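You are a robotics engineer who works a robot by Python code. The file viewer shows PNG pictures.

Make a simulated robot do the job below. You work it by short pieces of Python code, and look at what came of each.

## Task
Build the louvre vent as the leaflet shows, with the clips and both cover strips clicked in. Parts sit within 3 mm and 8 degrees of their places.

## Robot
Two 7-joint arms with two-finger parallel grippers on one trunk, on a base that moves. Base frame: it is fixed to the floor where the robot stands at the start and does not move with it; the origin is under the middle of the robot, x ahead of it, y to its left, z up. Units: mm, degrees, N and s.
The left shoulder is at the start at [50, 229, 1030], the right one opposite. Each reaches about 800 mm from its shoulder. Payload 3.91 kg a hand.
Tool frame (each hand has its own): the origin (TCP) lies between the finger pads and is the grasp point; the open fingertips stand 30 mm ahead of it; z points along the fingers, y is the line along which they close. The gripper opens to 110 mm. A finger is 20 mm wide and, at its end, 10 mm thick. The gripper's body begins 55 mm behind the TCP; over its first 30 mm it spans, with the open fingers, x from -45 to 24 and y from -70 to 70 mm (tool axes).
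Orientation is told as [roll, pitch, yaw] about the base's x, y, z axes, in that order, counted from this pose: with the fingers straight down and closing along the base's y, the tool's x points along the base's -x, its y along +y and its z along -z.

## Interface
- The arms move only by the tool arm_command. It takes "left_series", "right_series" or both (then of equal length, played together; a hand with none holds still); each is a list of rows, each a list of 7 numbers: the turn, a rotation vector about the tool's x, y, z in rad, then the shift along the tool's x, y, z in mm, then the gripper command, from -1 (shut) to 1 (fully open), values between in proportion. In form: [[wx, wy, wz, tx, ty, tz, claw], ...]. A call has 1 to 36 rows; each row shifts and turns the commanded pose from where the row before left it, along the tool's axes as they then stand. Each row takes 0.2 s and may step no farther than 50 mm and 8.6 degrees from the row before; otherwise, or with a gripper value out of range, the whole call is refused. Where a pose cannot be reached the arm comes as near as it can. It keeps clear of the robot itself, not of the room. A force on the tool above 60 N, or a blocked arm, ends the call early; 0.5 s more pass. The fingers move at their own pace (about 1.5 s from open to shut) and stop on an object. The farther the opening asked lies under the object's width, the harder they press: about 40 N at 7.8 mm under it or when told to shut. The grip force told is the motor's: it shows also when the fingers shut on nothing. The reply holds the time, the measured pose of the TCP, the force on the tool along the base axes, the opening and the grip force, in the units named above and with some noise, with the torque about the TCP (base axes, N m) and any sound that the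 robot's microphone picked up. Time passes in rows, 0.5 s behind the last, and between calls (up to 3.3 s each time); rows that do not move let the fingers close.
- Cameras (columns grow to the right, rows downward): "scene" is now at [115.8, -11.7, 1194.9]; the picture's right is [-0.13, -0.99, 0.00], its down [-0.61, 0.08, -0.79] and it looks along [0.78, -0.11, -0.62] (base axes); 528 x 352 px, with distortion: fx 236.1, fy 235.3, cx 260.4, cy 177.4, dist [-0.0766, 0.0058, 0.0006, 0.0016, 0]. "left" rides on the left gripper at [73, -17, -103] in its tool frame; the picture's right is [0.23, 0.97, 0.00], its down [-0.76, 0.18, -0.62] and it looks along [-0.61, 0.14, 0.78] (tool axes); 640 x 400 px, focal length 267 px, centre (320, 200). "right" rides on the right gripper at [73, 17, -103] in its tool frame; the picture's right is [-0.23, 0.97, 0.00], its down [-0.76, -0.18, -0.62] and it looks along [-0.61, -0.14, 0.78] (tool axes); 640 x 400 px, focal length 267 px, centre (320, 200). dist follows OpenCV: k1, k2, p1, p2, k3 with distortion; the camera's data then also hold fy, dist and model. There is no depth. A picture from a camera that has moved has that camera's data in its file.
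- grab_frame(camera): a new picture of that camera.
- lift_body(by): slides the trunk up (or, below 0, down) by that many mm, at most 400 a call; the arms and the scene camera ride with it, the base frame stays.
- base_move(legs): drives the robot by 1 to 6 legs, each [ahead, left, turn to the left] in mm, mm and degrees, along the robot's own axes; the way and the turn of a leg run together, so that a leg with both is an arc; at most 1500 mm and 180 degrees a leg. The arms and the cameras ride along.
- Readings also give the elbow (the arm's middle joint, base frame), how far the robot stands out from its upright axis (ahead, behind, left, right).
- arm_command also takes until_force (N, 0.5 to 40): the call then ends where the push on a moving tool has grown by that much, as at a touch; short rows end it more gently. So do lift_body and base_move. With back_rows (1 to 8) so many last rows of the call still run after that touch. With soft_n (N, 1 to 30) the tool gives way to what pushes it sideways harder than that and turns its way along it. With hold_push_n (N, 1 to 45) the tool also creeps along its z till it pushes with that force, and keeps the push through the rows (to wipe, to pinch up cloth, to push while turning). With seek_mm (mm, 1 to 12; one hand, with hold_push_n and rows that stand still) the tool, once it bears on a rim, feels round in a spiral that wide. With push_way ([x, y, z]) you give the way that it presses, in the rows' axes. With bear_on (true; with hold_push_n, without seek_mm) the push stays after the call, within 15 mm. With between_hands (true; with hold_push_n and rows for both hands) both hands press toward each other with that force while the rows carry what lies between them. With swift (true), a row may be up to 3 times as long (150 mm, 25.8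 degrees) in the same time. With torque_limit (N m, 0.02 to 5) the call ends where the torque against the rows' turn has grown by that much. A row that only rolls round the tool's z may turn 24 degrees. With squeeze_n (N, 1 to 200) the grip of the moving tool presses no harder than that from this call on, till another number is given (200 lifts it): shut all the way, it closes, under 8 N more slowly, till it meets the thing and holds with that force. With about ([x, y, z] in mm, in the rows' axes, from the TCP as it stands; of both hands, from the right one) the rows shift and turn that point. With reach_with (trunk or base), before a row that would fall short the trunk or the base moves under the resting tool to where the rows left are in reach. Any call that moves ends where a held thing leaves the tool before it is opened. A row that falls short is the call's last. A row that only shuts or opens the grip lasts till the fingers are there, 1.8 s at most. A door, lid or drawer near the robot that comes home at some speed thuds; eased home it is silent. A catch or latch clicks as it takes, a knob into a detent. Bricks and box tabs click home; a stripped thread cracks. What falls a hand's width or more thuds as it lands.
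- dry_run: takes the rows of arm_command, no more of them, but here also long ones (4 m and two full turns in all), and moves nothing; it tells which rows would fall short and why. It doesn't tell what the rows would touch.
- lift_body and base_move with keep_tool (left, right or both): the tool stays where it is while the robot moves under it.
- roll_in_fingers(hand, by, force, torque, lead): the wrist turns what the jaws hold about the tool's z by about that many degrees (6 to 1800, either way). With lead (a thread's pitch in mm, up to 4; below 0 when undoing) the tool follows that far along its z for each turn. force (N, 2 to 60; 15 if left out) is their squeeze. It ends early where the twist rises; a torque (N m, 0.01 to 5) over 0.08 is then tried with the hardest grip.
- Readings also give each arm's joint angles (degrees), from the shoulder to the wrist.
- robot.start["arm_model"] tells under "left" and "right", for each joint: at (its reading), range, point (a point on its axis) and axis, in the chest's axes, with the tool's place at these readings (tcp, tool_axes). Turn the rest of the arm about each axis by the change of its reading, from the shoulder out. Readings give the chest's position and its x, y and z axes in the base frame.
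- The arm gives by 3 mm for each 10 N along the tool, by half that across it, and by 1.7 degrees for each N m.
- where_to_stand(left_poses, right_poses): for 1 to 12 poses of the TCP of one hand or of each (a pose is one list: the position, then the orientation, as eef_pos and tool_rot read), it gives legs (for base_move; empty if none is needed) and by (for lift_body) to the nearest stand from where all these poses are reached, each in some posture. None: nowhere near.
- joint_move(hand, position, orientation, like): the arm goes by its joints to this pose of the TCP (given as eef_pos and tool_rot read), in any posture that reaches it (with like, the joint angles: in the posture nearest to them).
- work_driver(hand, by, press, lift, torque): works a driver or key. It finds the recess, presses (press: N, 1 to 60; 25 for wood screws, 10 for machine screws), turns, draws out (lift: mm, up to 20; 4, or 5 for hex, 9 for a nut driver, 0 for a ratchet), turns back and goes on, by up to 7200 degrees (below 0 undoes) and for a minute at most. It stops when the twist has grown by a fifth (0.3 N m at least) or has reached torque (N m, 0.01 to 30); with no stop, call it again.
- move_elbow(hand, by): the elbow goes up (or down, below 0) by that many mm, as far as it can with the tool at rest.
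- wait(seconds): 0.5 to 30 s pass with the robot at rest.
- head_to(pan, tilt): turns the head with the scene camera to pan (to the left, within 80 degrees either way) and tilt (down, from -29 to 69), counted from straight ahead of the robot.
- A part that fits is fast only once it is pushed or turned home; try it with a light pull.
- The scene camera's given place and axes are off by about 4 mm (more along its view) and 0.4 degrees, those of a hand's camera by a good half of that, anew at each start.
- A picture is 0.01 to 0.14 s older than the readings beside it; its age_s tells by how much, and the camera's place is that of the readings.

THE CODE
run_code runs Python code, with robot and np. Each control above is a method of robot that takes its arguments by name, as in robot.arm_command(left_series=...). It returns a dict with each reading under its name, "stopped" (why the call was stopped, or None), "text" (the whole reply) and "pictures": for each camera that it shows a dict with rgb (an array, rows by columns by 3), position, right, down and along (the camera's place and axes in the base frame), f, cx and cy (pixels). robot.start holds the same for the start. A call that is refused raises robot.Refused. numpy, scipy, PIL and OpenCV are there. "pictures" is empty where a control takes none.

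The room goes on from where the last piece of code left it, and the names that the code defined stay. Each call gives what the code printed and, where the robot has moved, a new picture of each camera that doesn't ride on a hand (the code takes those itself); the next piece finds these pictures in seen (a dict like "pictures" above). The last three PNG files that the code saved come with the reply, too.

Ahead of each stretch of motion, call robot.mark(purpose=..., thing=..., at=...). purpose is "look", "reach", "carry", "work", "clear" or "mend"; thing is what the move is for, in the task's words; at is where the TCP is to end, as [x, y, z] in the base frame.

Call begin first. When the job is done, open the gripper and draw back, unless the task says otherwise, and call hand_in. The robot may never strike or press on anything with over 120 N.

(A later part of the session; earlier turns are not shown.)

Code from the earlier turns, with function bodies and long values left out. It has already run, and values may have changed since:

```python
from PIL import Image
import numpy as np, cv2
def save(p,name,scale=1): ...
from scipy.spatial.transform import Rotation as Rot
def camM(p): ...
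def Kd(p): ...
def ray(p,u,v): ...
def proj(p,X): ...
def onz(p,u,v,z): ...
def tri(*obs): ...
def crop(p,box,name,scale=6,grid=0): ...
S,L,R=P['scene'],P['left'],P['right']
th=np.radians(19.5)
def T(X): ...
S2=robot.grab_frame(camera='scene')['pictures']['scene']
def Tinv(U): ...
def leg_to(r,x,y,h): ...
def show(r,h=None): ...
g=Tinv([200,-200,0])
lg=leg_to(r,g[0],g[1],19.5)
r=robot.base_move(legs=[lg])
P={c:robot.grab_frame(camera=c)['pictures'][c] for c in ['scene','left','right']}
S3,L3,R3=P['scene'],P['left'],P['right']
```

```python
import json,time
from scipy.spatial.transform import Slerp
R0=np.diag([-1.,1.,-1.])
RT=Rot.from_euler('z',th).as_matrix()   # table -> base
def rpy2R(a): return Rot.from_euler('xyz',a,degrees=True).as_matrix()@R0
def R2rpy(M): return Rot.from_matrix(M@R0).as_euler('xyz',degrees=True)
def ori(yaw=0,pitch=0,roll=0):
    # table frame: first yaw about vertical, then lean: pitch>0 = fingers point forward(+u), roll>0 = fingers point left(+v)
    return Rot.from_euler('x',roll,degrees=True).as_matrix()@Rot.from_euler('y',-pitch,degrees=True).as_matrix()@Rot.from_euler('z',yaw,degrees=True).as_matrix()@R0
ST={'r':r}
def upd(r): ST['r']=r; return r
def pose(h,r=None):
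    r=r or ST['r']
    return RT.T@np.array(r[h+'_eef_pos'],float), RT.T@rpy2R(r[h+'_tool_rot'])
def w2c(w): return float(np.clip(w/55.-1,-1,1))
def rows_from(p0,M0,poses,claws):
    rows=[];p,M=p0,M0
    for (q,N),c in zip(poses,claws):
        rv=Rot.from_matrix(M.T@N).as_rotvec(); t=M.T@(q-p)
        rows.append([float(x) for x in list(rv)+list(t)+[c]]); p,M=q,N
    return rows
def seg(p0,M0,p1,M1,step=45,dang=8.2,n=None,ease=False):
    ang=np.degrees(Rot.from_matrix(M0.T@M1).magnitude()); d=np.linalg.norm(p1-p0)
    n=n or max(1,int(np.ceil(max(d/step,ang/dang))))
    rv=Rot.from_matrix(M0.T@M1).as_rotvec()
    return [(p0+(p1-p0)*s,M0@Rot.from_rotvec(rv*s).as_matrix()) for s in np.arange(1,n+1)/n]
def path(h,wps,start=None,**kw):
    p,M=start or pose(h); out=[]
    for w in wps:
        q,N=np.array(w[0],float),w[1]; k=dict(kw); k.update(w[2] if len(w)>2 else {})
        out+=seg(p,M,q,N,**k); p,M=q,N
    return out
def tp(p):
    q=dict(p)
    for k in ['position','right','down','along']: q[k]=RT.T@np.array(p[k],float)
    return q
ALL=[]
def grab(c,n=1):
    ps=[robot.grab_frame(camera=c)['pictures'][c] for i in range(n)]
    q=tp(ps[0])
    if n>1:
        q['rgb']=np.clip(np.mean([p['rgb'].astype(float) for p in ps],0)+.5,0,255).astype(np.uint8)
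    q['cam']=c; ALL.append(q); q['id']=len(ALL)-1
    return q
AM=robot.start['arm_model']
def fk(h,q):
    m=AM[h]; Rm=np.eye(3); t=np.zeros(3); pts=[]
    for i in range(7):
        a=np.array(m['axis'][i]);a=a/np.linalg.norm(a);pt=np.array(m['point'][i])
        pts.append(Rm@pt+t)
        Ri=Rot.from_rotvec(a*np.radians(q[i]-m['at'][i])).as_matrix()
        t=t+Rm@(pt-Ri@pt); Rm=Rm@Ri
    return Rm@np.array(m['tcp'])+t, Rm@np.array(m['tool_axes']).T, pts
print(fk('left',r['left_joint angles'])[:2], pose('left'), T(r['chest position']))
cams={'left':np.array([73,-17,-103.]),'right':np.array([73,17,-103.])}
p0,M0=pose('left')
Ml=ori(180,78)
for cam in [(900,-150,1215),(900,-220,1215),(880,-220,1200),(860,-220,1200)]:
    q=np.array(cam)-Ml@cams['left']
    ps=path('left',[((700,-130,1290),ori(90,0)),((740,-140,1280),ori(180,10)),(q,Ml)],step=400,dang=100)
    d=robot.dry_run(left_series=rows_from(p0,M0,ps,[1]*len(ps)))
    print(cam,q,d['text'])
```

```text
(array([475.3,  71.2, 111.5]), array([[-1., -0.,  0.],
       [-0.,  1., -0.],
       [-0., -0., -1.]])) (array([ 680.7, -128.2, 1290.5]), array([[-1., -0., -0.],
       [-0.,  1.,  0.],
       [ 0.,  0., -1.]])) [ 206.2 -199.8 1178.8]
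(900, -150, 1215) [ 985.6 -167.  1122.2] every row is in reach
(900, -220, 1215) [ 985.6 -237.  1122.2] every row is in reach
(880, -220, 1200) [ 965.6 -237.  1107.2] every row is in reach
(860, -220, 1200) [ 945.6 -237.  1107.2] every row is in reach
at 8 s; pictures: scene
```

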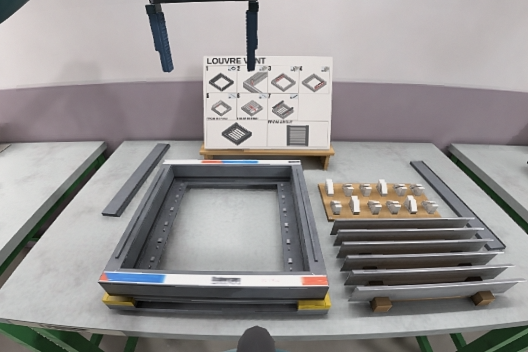

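```python
def go(h,wps,claw=None,**kw):
    pk={k:kw.pop(k) for k in list(kw) if k in('step','dang','n')}
    p,M=pose(h); ps=path(h,wps,start=(p,M),**pk)
    c=claw if claw is not None else CL[h]
    cl=c if isinstance(c,list) else [c]*len(ps)
    rows=rows_from(p,M,ps,cl)
    CL[h]=cl[-1]
    for i in range(0,len(rows),36):
        r=upd(robot.arm_command(**{h+'_series':rows[i:i+36]},**kw))
        if r['stopped']: break
    return r
def st(h,r=None):
    r=r or ST['r']; p,M=pose(h,r)
    print(h,'t',r['time_s'],'pos',p,'rpy',R2rpy(M),'F',RT.T@np.array(r[h+'_force']),'tq',np.round(RT.T@np.array(r[h+'_wrist_torque']),2).tolist(),'w',r[h+'_width'],'gf',r[h+'_gripper_force'],'q',r[h+'_joint angles'],'stop',r['stopped'])
    for l in r['text'].split('\n'):
        k=l.split(':')[0]
        if not (k.startswith('left_') or k.startswith('right_') or k in('time_s','trunk travel left (down, up)','stands out','chest axes','head pan, tilt','chest position','robot x, y, heading')): print('   ',l)
def mark(purpose,thing,at): robot.mark(purpose=purpose,thing=thing,at=[float(x) for x in RT@np.array(at,float)])
CL={'left':1,'right':1}
S3t,L3t,R3t=tp(S3),tp(L3),tp(R3)
mark('look','leaflet',[985,-180,1122])
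r=go('left',[((740,-140,1200),ori(175,12))])
st('left')
L4=grab('left',3); save(L4,'a.png',2)
```

```text
left t 12.4 pos [ 743.6 -139.4 1199.4] rpy [ -0.9  12.1 174.8] F [0.1 0.8 0.4] tq [0.01, -0.01, -0.02] w 110.2 gf 0.0 q [131.1, 12.0, -118.0, 71.1, -55.9, 81.2, 44.3] stop None
    left joints allow a turn about the tool's z of: [220.0, -140.0]
at 12 s; pictures: scene, a.png
```

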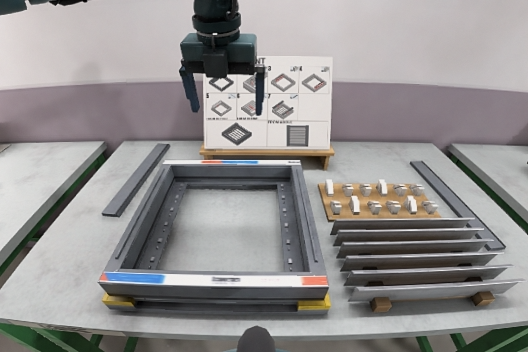

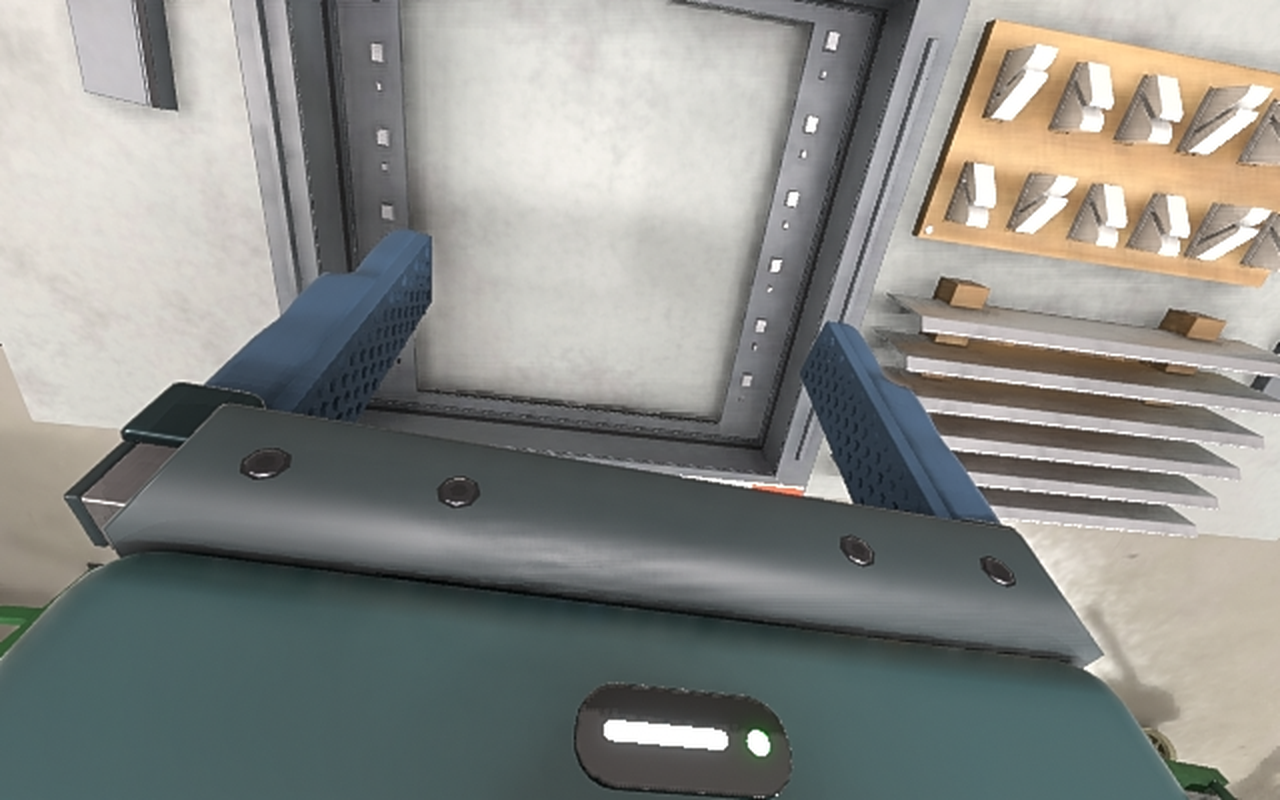

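```python
q=np.array((905,-185,1200))-Ml@cams['left']; print(q)
r=go('left',[(q,Ml)])
st('left')
L5=grab('left',4); save(L5,'a.png',2.4)
```

```text
[ 990.6 -202.  1107.2]
left t 14.7 pos [ 989.  -204.2 1110.1] rpy [ -0.6  77.7 179.6] F [ 0.6  0.6 -0.4] tq [-0.04, -0.02, -0.01] w 110.2 gf 0.1 q [97.8, -10.0, -127.1, 34.1, -140.7, 35.9, 96.1] stop None
    left joints allow a turn about the tool's z of: [270.0, -90.0]
at 15 s; pictures: scene, a.png
```

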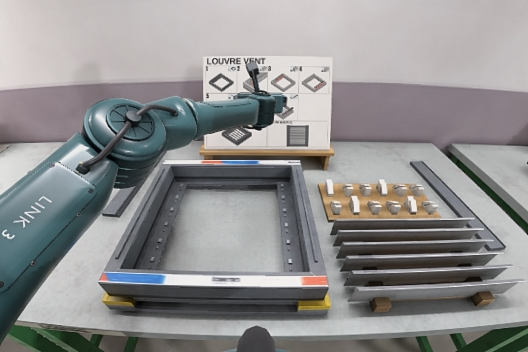

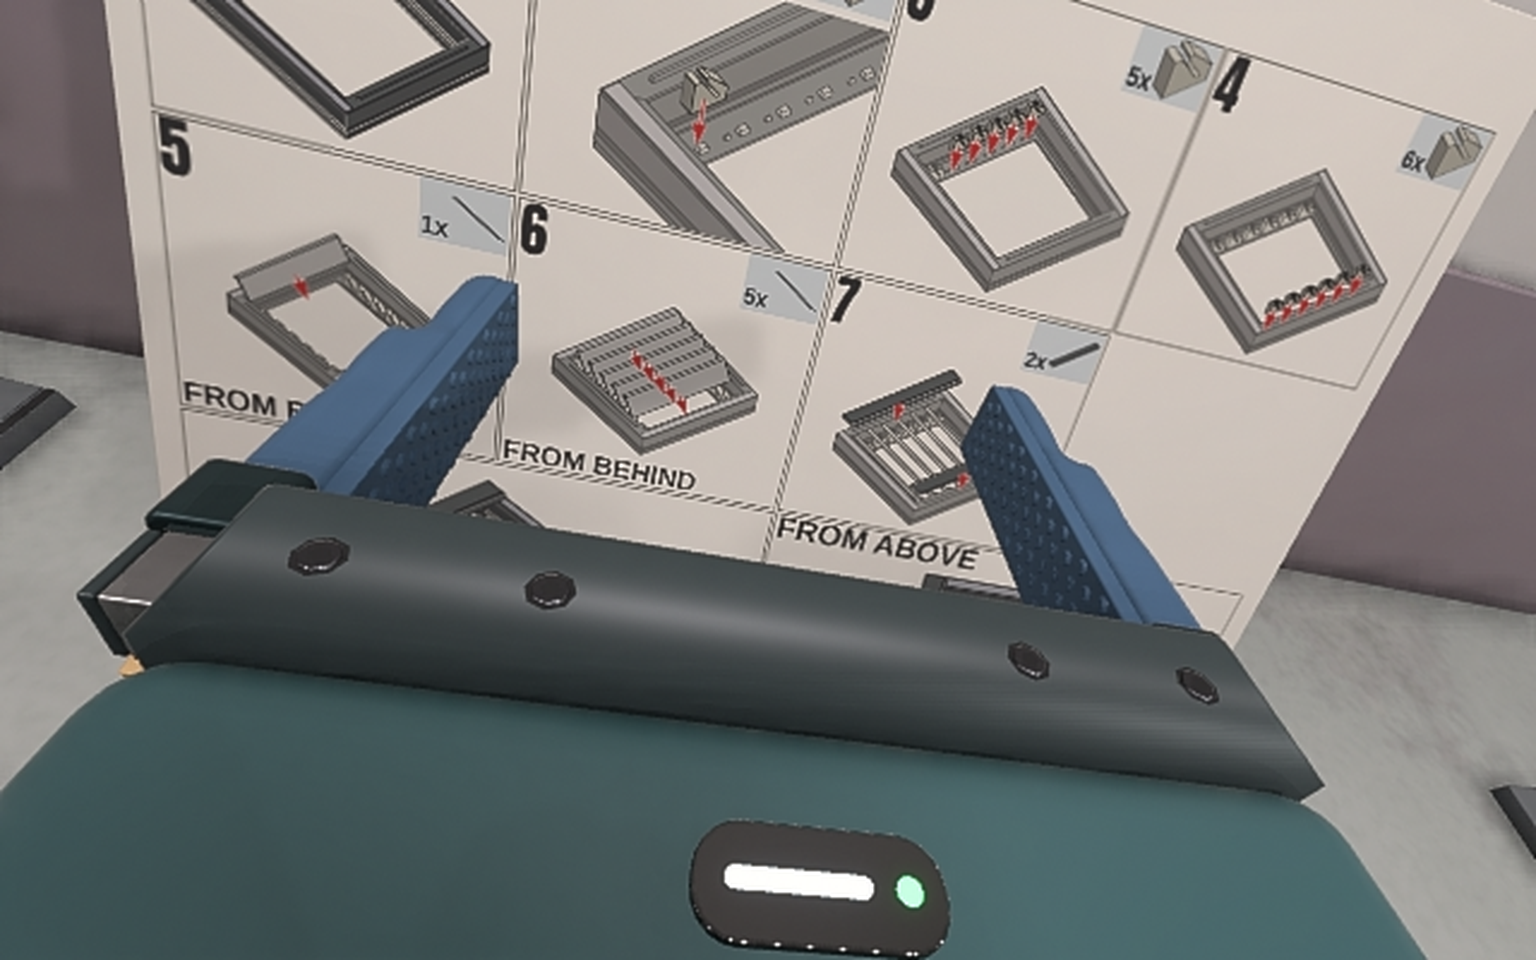

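```python
L5=grab('left',8)
crop(L5,(240,0,380,110),'a.png',9)
crop(L5,(80,70,330,200),'b.png',6)
crop(L5,(330,0,630,230),'c.png',5)
```

```text
at 15 s; pictures: a.png, b.png, c.png
```

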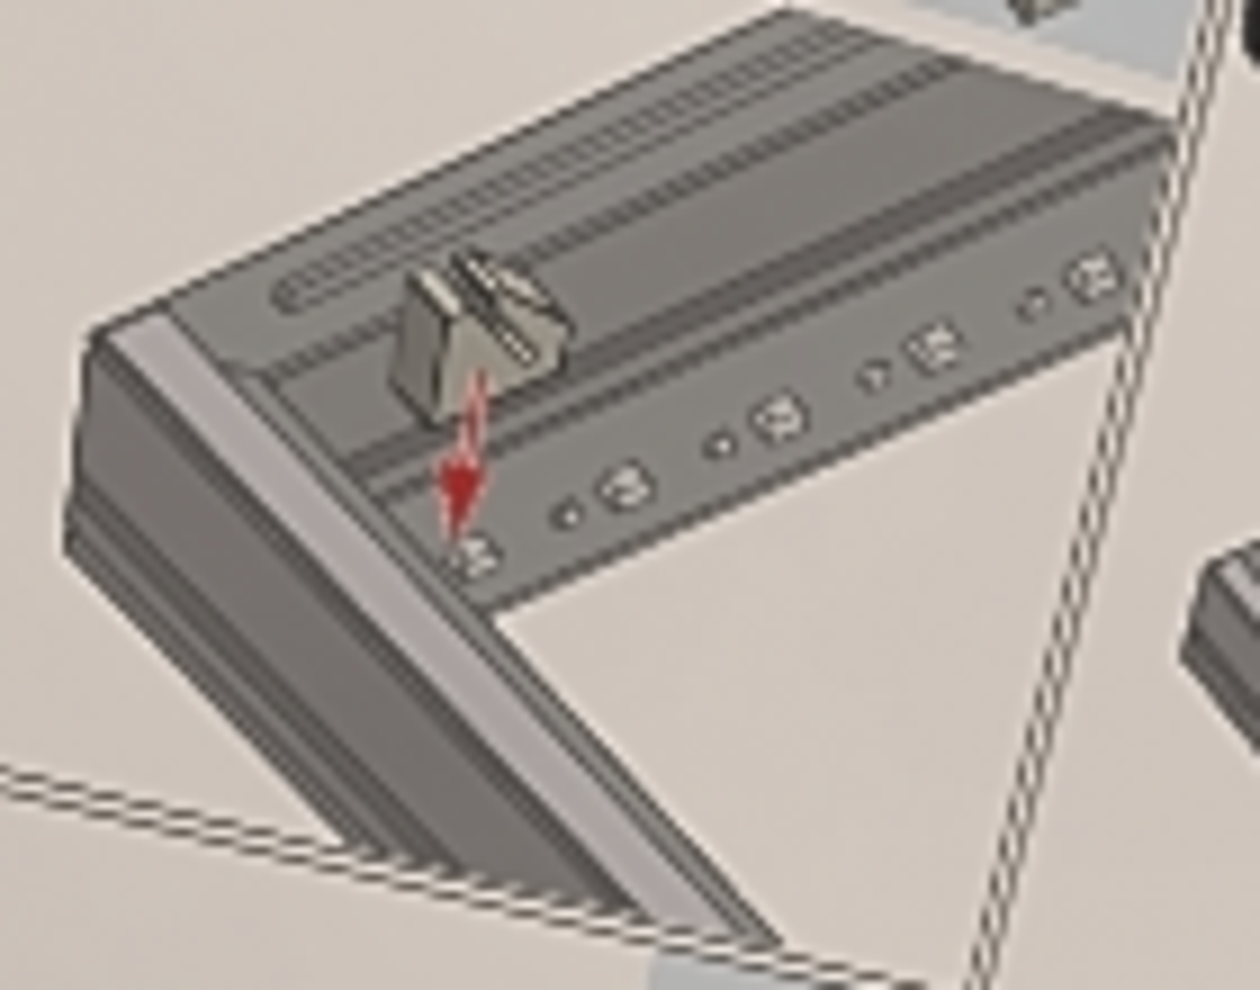

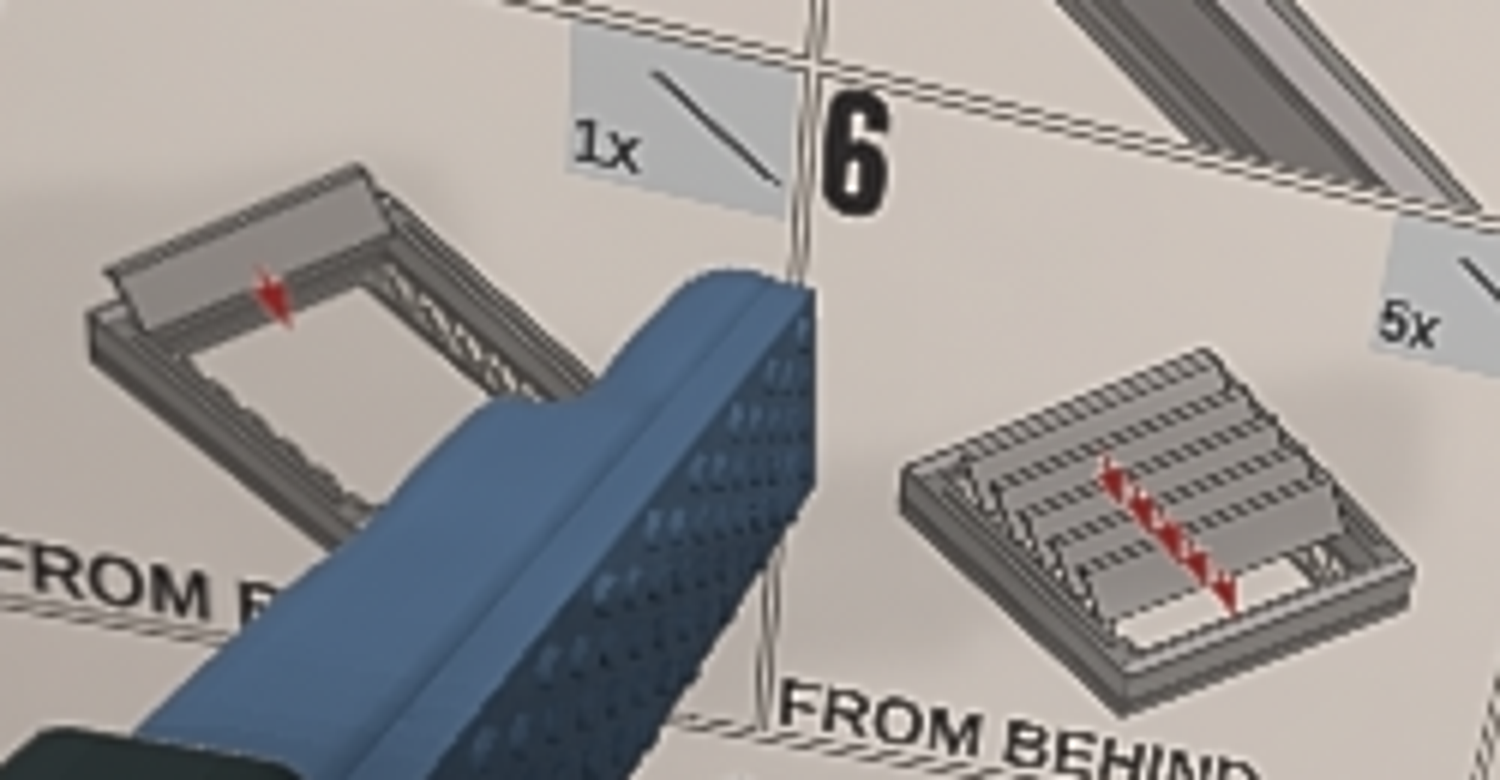

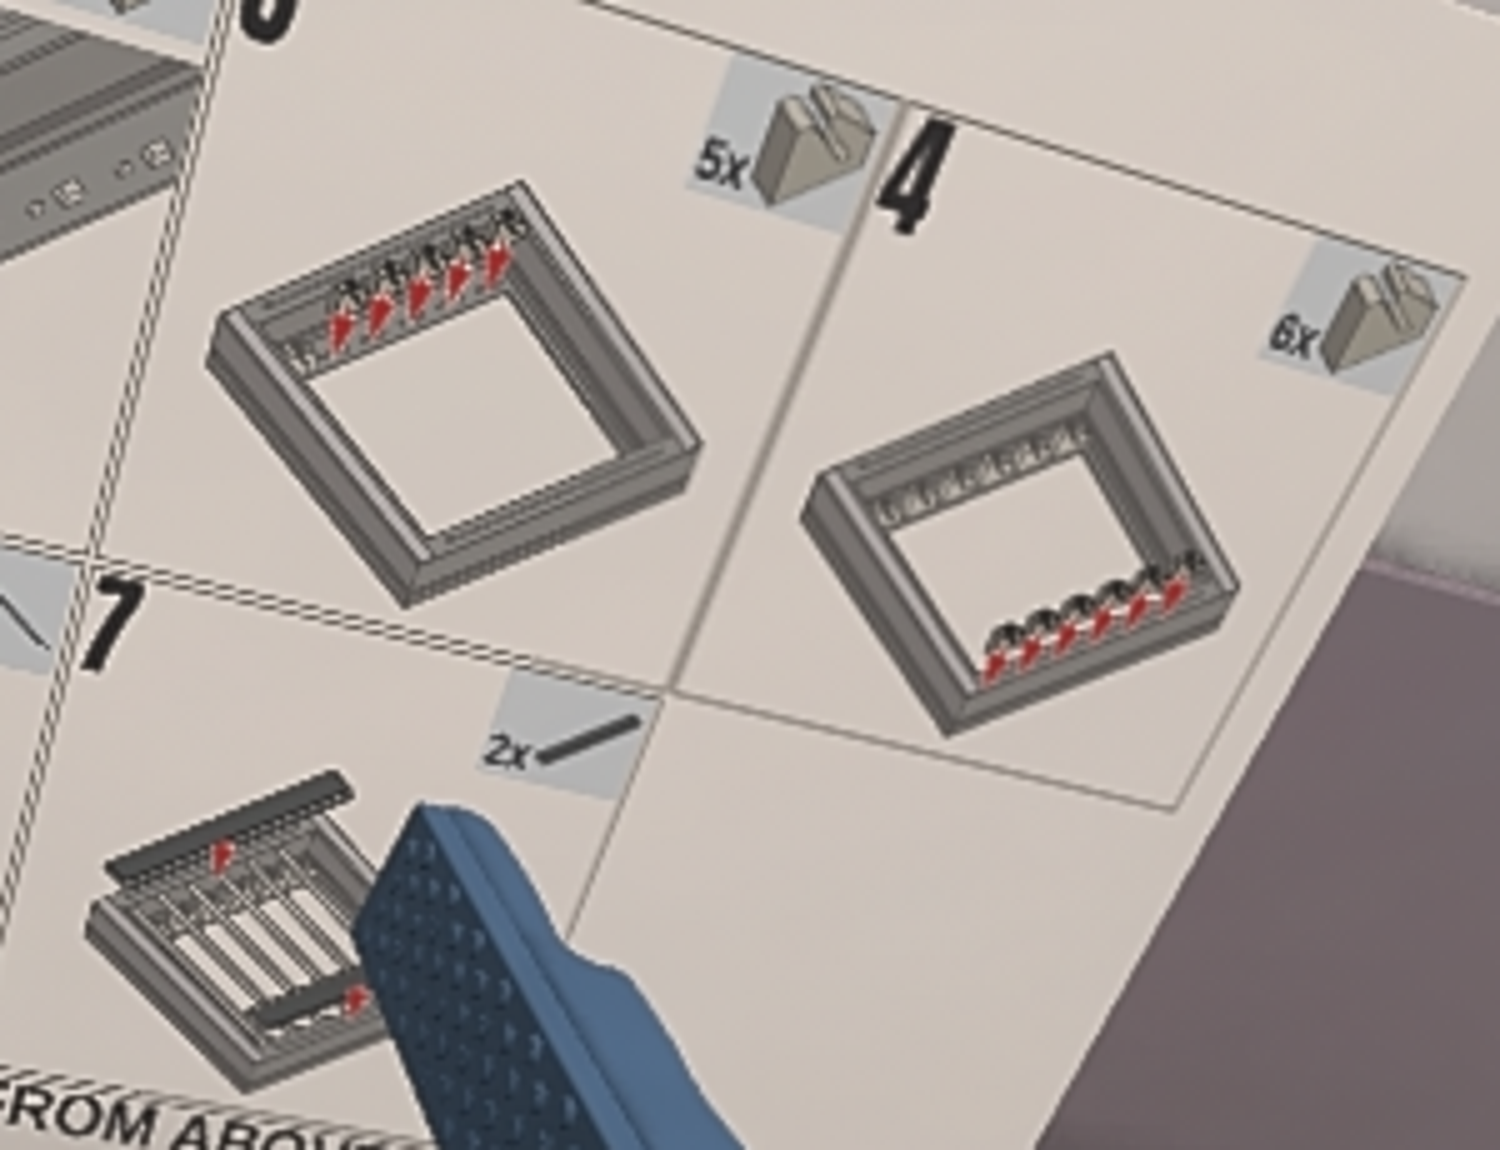

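```python
def vcam(h,p,M):
    c={'left':([0.23,0.97,0],[-0.76,0.18,-0.62],[-0.61,0.14,0.78]),'right':([-0.23,0.97,0],[-0.76,-0.18,-0.62],[-0.61,-0.14,0.78])}[h]
    return dict(position=np.array(p)+M@cams[h],right=M@np.array(c[0]),down=M@np.array(c[1]),along=M@np.array(c[2]),f=266.9,cx=320,cy=200)
def onplane(p,u,v,P0,n):
    o,d=ray(p,u,v); return o+d*np.dot(np.array(P0)-o,n)/np.dot(d,n)
nL=np.array([-0.88,0,0.47]);PL=[1063,-221,1072]
pts=np.array([onplane(L5,*a,PL,nL) for a in [(135,130),(272,158),(385,187)]]+[onplane(S3t,*a,PL,nL) for a in [(236,133),(298,135)]])
print(pts)
for cam,pt,yw in [((895,-200,1185),62,180),((890,-215,1170),58,180),((890,-215,1160),55,180),((890,-215,1150),50,180),((890,-215,1150),45,180)]:
    M=ori(yw,pt);q=np.array(cam)-M@cams['left']
    print(cam,pt,q,proj(vcam('left',q,M),pts).round().tolist())
```

```text
[[1057.   -73.3 1060.7]
 [1056.7 -171.4 1060.2]
 [1054.1 -265.2 1055.3]
 [1017.9 -118.5  987.5]
 [1014.9 -321.1  981.9]]
(895, -200, 1185) 62 [ 951.7 -217.  1072.2] [[102.0, -4.0], [265.0, 41.0], [396.0, 84.0], [190.0, 137.0], [416.0, 190.0]]
(890, -215, 1170) 58 [ 938.7 -232.  1053.5] [[53.0, -82.0], [244.0, -24.0], [393.0, 31.0], [168.0, 95.0], [414.0, 157.0]]
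(890, -215, 1160) 55 [ 932.5 -232.  1041.1] [[28.0, -141.0], [244.0, -71.0], [408.0, -5.0], [164.0, 69.0], [424.0, 138.0]]
(890, -215, 1150) 50 [ 922.  -232.  1027.9] [[-20.0, -249.0], [242.0, -152.0], [433.0, -65.0], [158.0, 26.0], [440.0, 108.0]]
(890, -215, 1150) 45 [ 911.2 -232.  1025.5] [[-58.0, -345.0], [242.0, -222.0], [454.0, -116.0], [156.0, -8.0], [451.0, 82.0]]
at 15 s; pictures: none, as the robot has not moved
```

```python
mark('look','leaflet',[922,-245,1030])
M=ori(180,66);q=np.array((900,-165,1170))-M@cams['left']
print(proj(vcam('left',q,M),pts).round().tolist())
r=go('left',[(q,M)]); st('left')
L6=grab('left',8); crop(L6,(40,0,560,220),'a.png',3)
M=ori(180,50);q=np.array((890,-225,1150))-M@cams['left']
r=go('left',[(q,M)]); st('left')
L7=grab('left',8); crop(L7,(40,0,560,220),'b.png',3)
```

```text
[[153.0, 19.0], [317.0, 62.0], [446.0, 105.0], [227.0, 160.0], [457.0, 212.0]]
left t 15.5 pos [ 964.7 -181.6 1058. ] rpy [ -0.2  66.1 179.2] F [ 0.4  1.  -0.1] tq [-0.01, -0.02, -0.02] w 110.2 gf 0.0 q [98.9, -2.9, -124.6, 46.5, -131.9, 38.7, 88.9] stop None
    left joints allow a turn about the tool's z of: [270.0, -110.0]
left t 16.4 pos [ 920.5 -241.3 1028.3] rpy [   0.    50.  -179.9] F [ 0.2 -0.3  0. ] tq [0.03, -0.0, 0.02] w 110.2 gf 0.1 q [96.8, -10.2, -117.2, 40.6, -110.8, 49.0, 69.4] stop None
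    left joints allow a turn about the tool's z of: [240.0, -110.0]
at 16 s; pictures: scene, a.png, b.png
```

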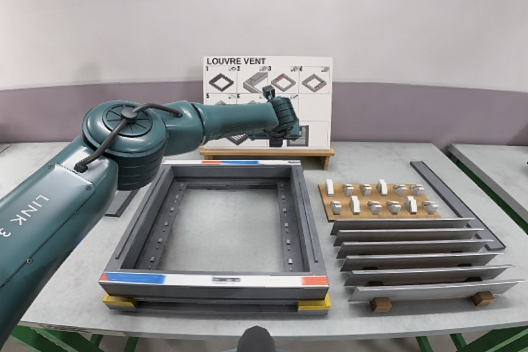

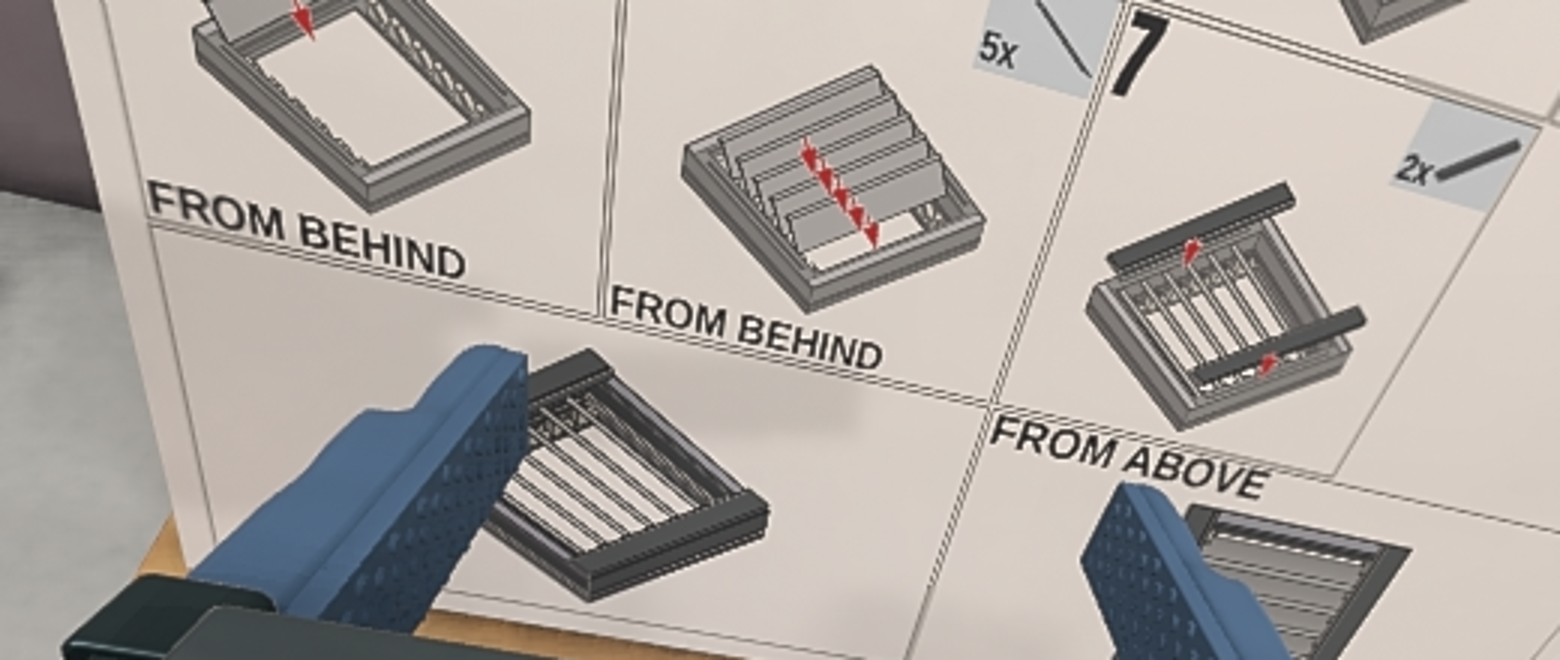

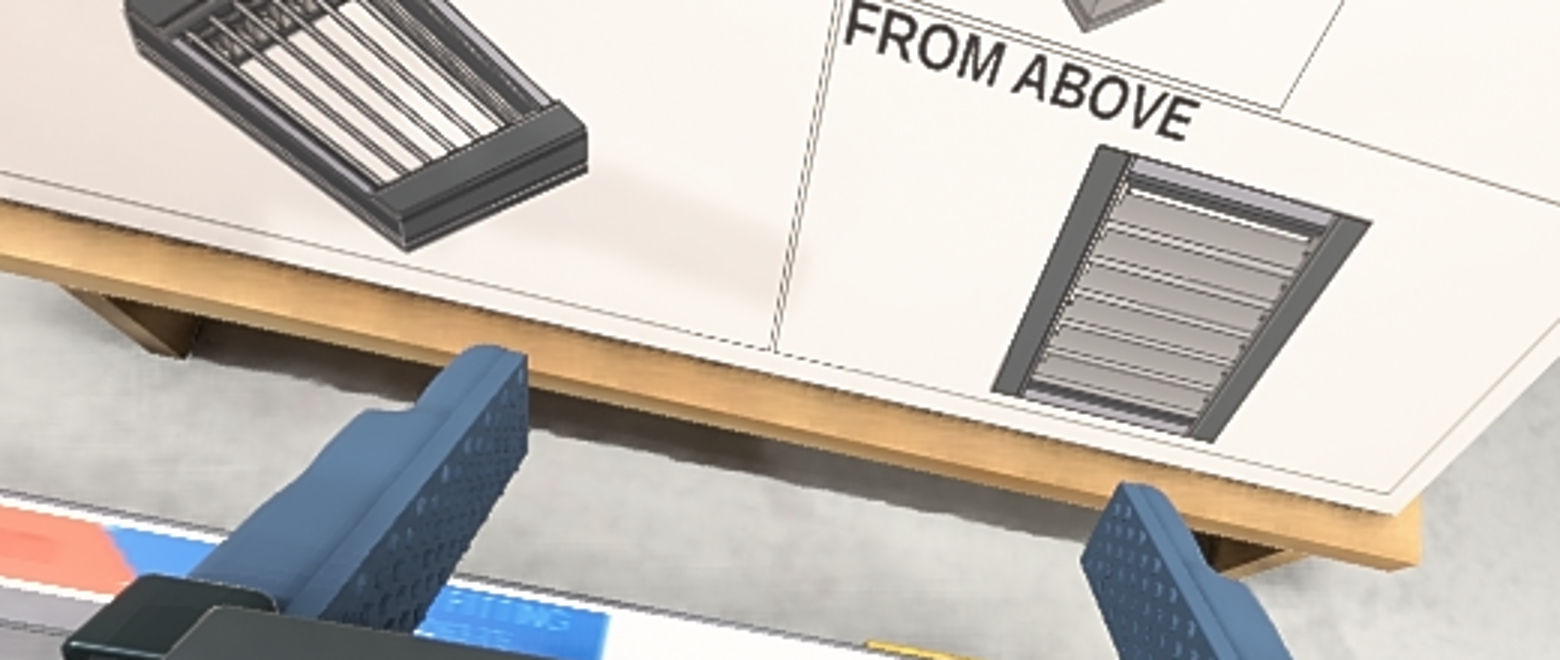

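```python
crop(L7,(70,0,250,95),'a.png',8)
crop(L7,(360,40,510,155),'b.png',9)
crop(L6,(255,10,510,150),'c.png',6)
```

```text
at 16 s; pictures: a.png, b.png, c.png
```

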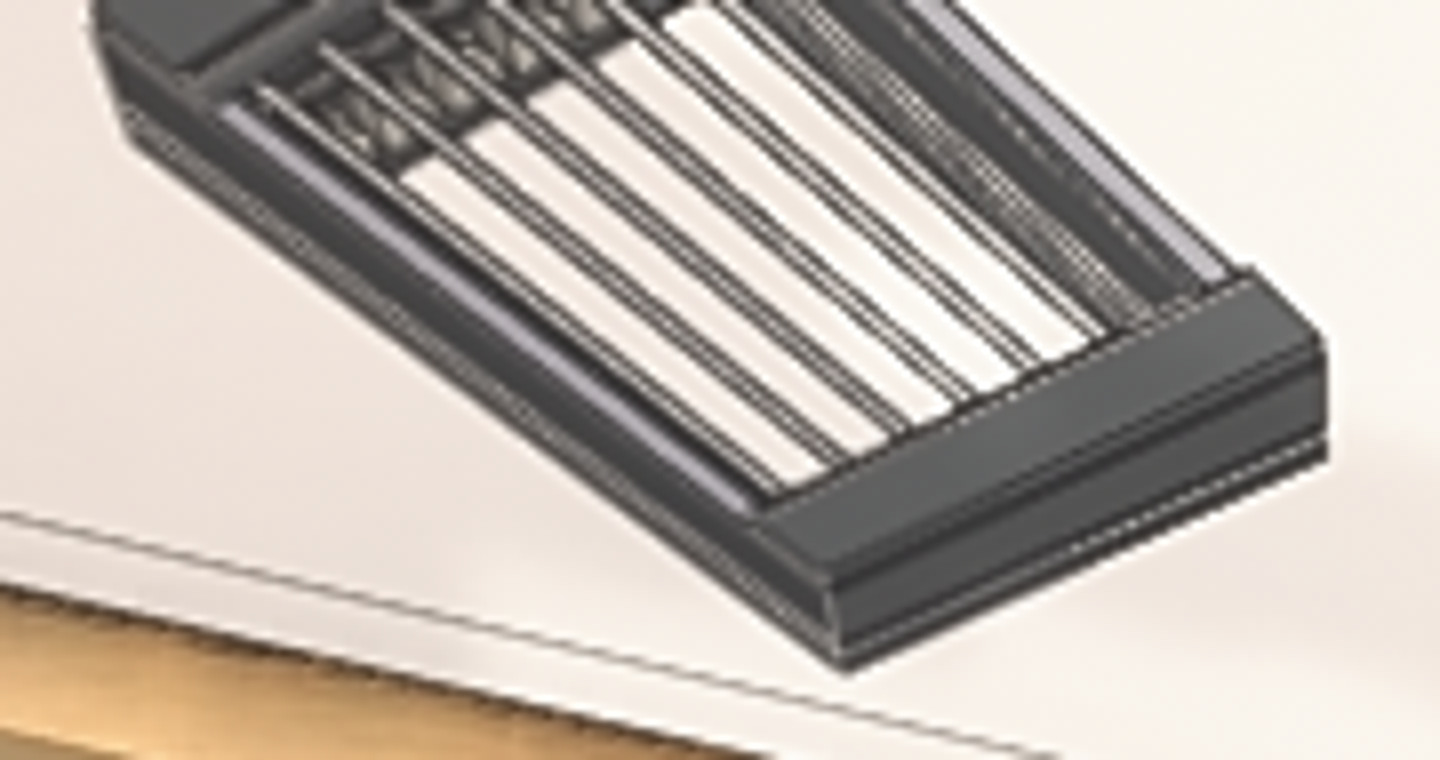

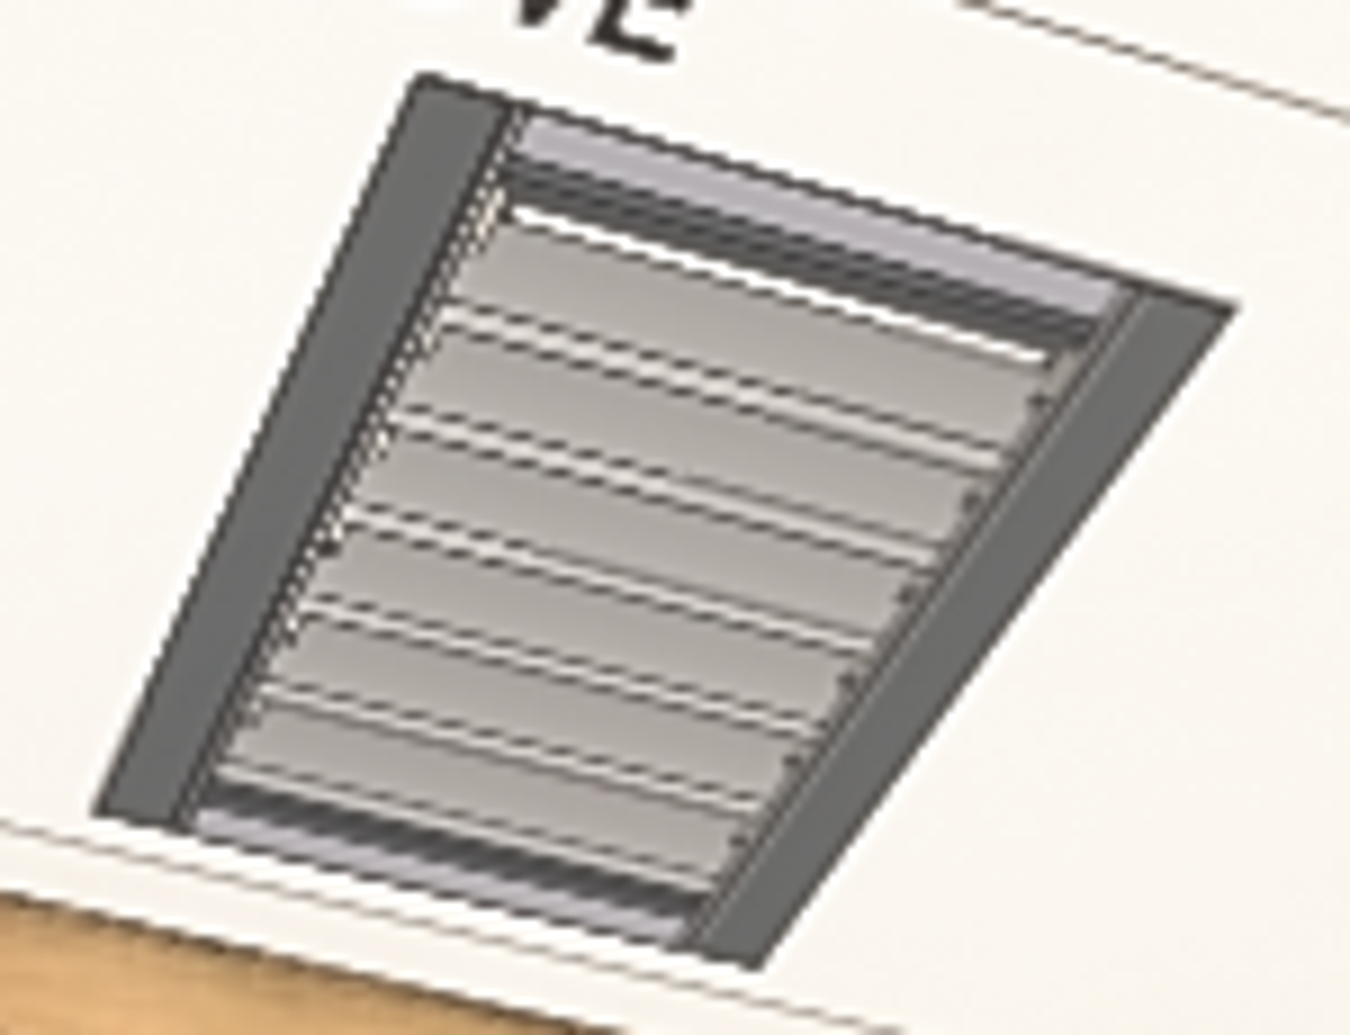

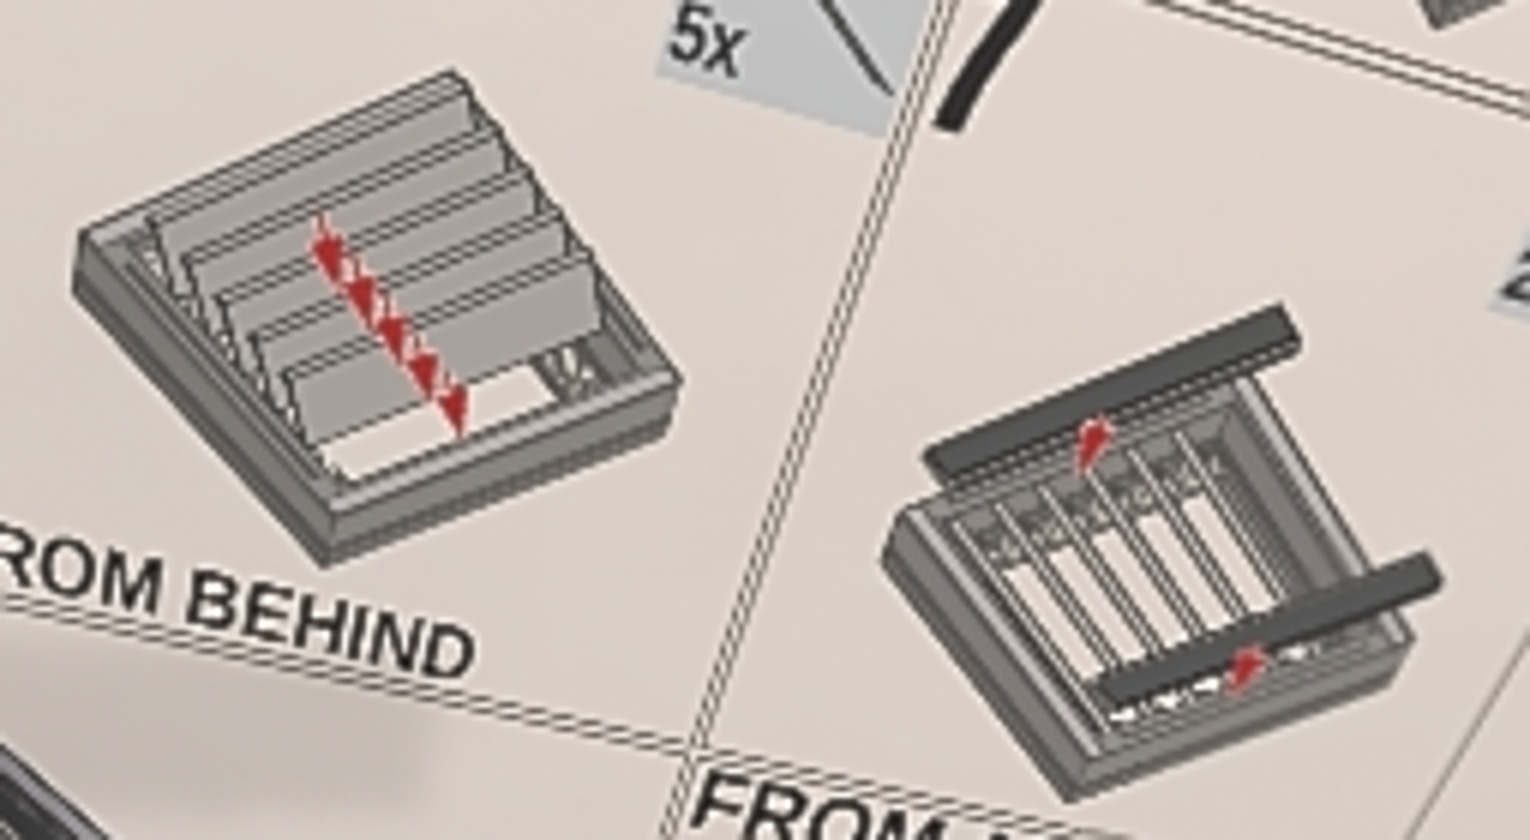

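```python
from PIL import ImageDraw
def ortho(p,z,ur,vr,s=4,grid=20,name=None,pts=None):
    # top view, up=+u, left=+v
    us=np.arange(ur[1],ur[0],-1/s); vs=np.arange(vr[1],vr[0],-1/s)
    U,V=np.meshgrid(us,vs,indexing='ij')
    uv=proj(p,np.stack([U.ravel(),V.ravel(),np.full(U.size,z)],1)).reshape(U.shape+(2,)).astype(np.float32)
    im=cv2.remap(p['rgb'],uv[...,0],uv[...,1],cv2.INTER_CUBIC)
    im=Image.fromarray(im)
    d=ImageDraw.Draw(im)
    if grid:
        for u in range(int(np.ceil(ur[0]/grid))*grid,int(ur[1]),grid):
            y=(ur[1]-u)*s; d.line([(0,y),(8,y)],fill=(255,0,0)); d.text((10,y-5),str(u),fill=(255,0,0))
        for v in range(int(np.ceil(vr[0]/grid))*grid,int(vr[1]),grid):
            x=(vr[1]-v)*s; d.line([(x,0),(x,8)],fill=(255,0,0)); d.text((x+2,8),str(v),fill=(255,0,0))
    if pts is not None:
        for q in pts:
            x=(vr[1]-q[1])*s;y=(ur[1]-q[0])*s
            d.line([(x-4,y),(x+4,y)],fill=(0,255,0));d.line([(x,y-4),(x,y+4)],fill=(0,255,0))
    if name: im.save(name)
    return im
def hcat(ims,name):
    W=sum(i.width for i in ims)+4*len(ims);H=max(i.height for i in ims)
    o=Image.new('RGB',(W,H));x=0
    for i in ims:o.paste(i,(x,0));x+=i.width+4
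    o.save(name)
def vcat(ims,name):
    H=sum(i.height for i in ims)+4*len(ims);W=max(i.width for i in ims)
    o=Image.new('RGB',(W,H));y=0
    for i in ims:o.paste(i,(0,y));y+=i.height+4
    o.save(name)
def blob(p,u,v,rad=5,bright=True):
    g=p['rgb'].astype(float).mean(2)
    for it in range(3):
        x0,y0=int(round(u))-rad,int(round(v))-rad
        w=g[max(y0,0):y0+2*rad+1,max(x0,0):x0+2*rad+1]
        if not bright: w=-w
        t=(np.median(w)+w.max())/2
        m=np.clip(w-t,0,None);yy,xx=np.mgrid[:w.shape[0],:w.shape[1]]
        u=max(x0,0)+(m*xx).sum()/m.sum();v=max(y0,0)+(m*yy).sum()/m.sum()
    return u,v
l3=[(463,17),(461,91),(459,156),(458,212),(457,261)]
l4=[(760,326),(775,265),(792,199),(811,124),(832,41)]
s3=[(721,603),(716,562),(712,525),(708,492),(705,463)]
r3=[(768,204),(772,247),(776,287),(779,323),None]
for a,b,c in zip(l3,l4,s3):
    A=blob(L3t,a[0]/2,a[1]/2);B=blob(L4,b[0]/2,b[1]/2);C=blob(S3t,c[0]/2.5,c[1]/2.5,3)
    print(tri((L3t,*A),(L4,*B)),tri((L3t,*A),(L4,*B),(S3t,*C)))
hcat([ortho(p,880,(500,940),(-340,110),1.7) for p in (L3t,L4)],'a.png')
hcat([ortho(p,880,(500,940),(-340,110),1.7) for p in (S3t,R3t)],'b.png')
```

```text
(array([ 665.2, -267.9,  880.2]), [3.9, 3.9]) (array([ 666.1, -264.5,  888.1]), [5.4, 3.1, 2.4])
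(array([ 717.2, -268.1,  880. ]), [3.9, 3.9]) (array([ 717.2, -264.3,  889. ]), [5.5, 3.1, 2.6])
(array([ 769.1, -268.6,  879.4]), [4.0, 4.0]) (array([ 768. , -264.1,  890.4]), [5.9, 3.1, 2.9])
(array([ 821.1, -268.9,  879.4]), [4.0, 4.0]) (array([ 818.7, -264.4,  890.5]), [5.8, 3.2, 2.7])
(array([ 873. , -269. ,  879.9]), [4.1, 4.1]) (array([ 869. , -264.2,  892. ]), [5.9, 3.2, 2.8])
at 16 s; pictures: a.png, b.png
```

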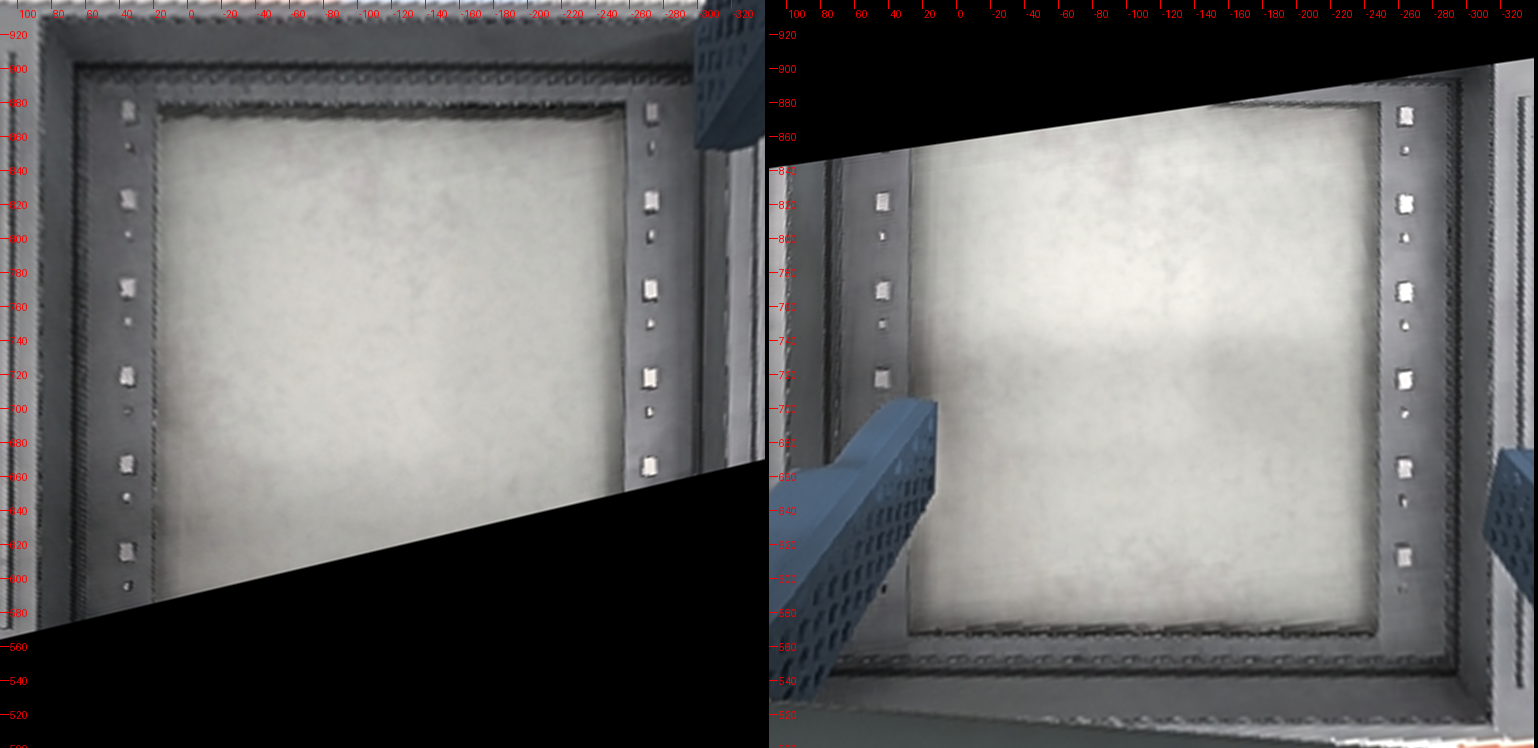

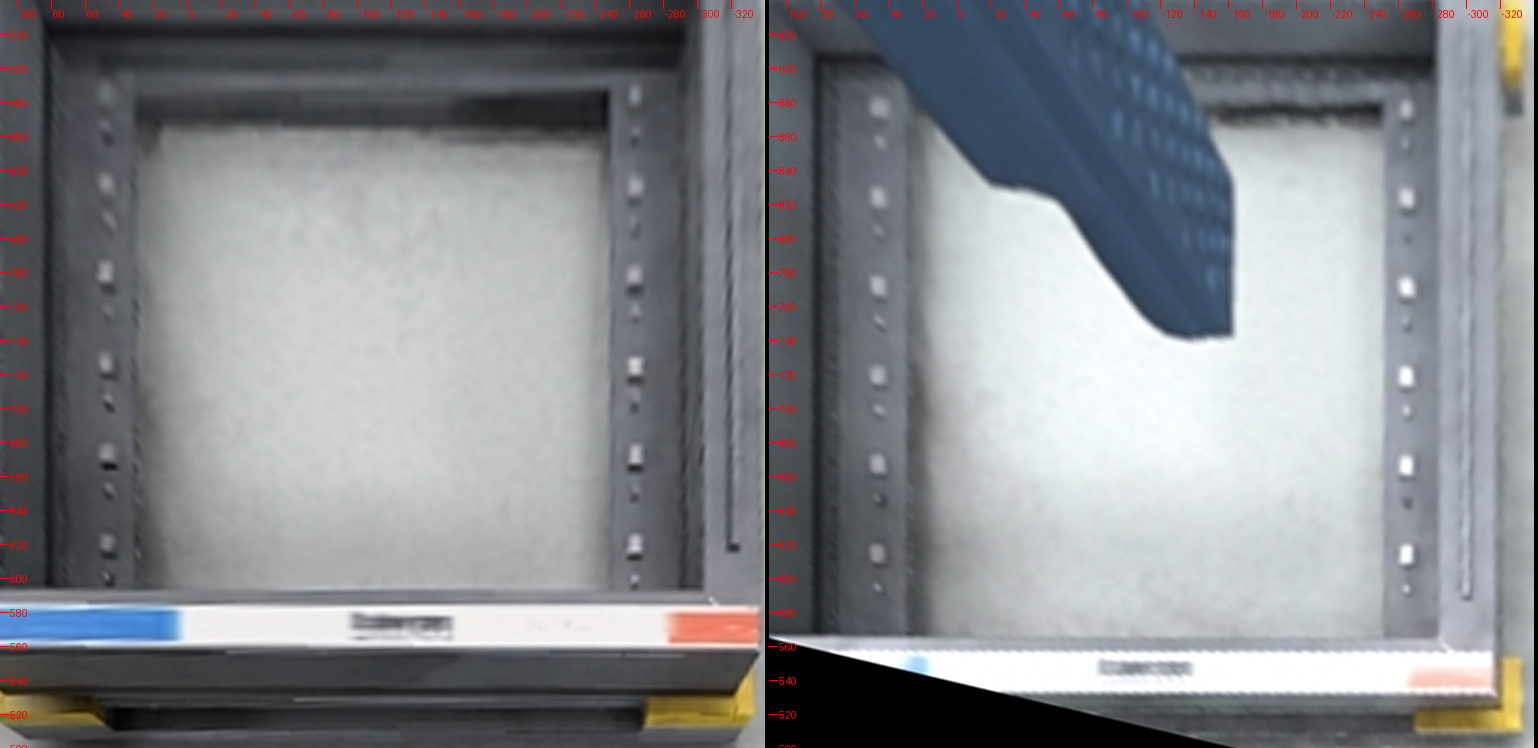

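```python
mark('clear','leaflet',[600,190,1120])
r=go('left',[((820,-225,1050),ori(180,5))]); st('left')
L8=grab('left',4); save(L8,'a.png',2.2)
r=go('left',[((730,-10,1050),ori(180,0))]); st('left')
L9=grab('left',4); save(L9,'b.png',2.2)
r=go('left',[((600,190,1120),ori(215,-18,-12))]); st('left')
L10=grab('left',4); save(L10,'c.png',2.2)
```

```text
left t 18.1 pos [ 820.6 -226.2 1049.6] rpy [   0.4    5.1 -179.8] F [-0.5 -0.  -0.1] tq [0.03, -0.03, -0.03] w 110.2 gf 0.0 q [98.0, -13.9, -99.5, 22.7, -79.3, 88.4, 36.4] stop None
    left joints allow a turn about the tool's z of: [210.0, -130.0]
left t 19.8 pos [ 731.8  -12.  1049.3] rpy [   0.1    0.  -180. ] F [0.  0.1 0.6] tq [-0.03, 0.02, -0.03] w 110.2 gf 0.0 q [105.5, 35.5, -102.3, 84.0, -77.2, 88.1, 46.9] stop None
    left joints allow a turn about the tool's z of: [220.0, -140.0]
left t 21.5 pos [ 600.5  192.3 1120.6] rpy [  -0.6  -21.4 -146.7] F [0.1 0.3 0. ] tq [0.02, 0.03, -0.02] w 110.2 gf 0.0 q [115.7, 68.4, -102.1, 88.7, -62.5, 114.5, 59.3] stop None
    left joints allow a turn about the tool's z of: [230.0, -110.0]
at 21 s; pictures: scene, a.png, b.png, c.png
```

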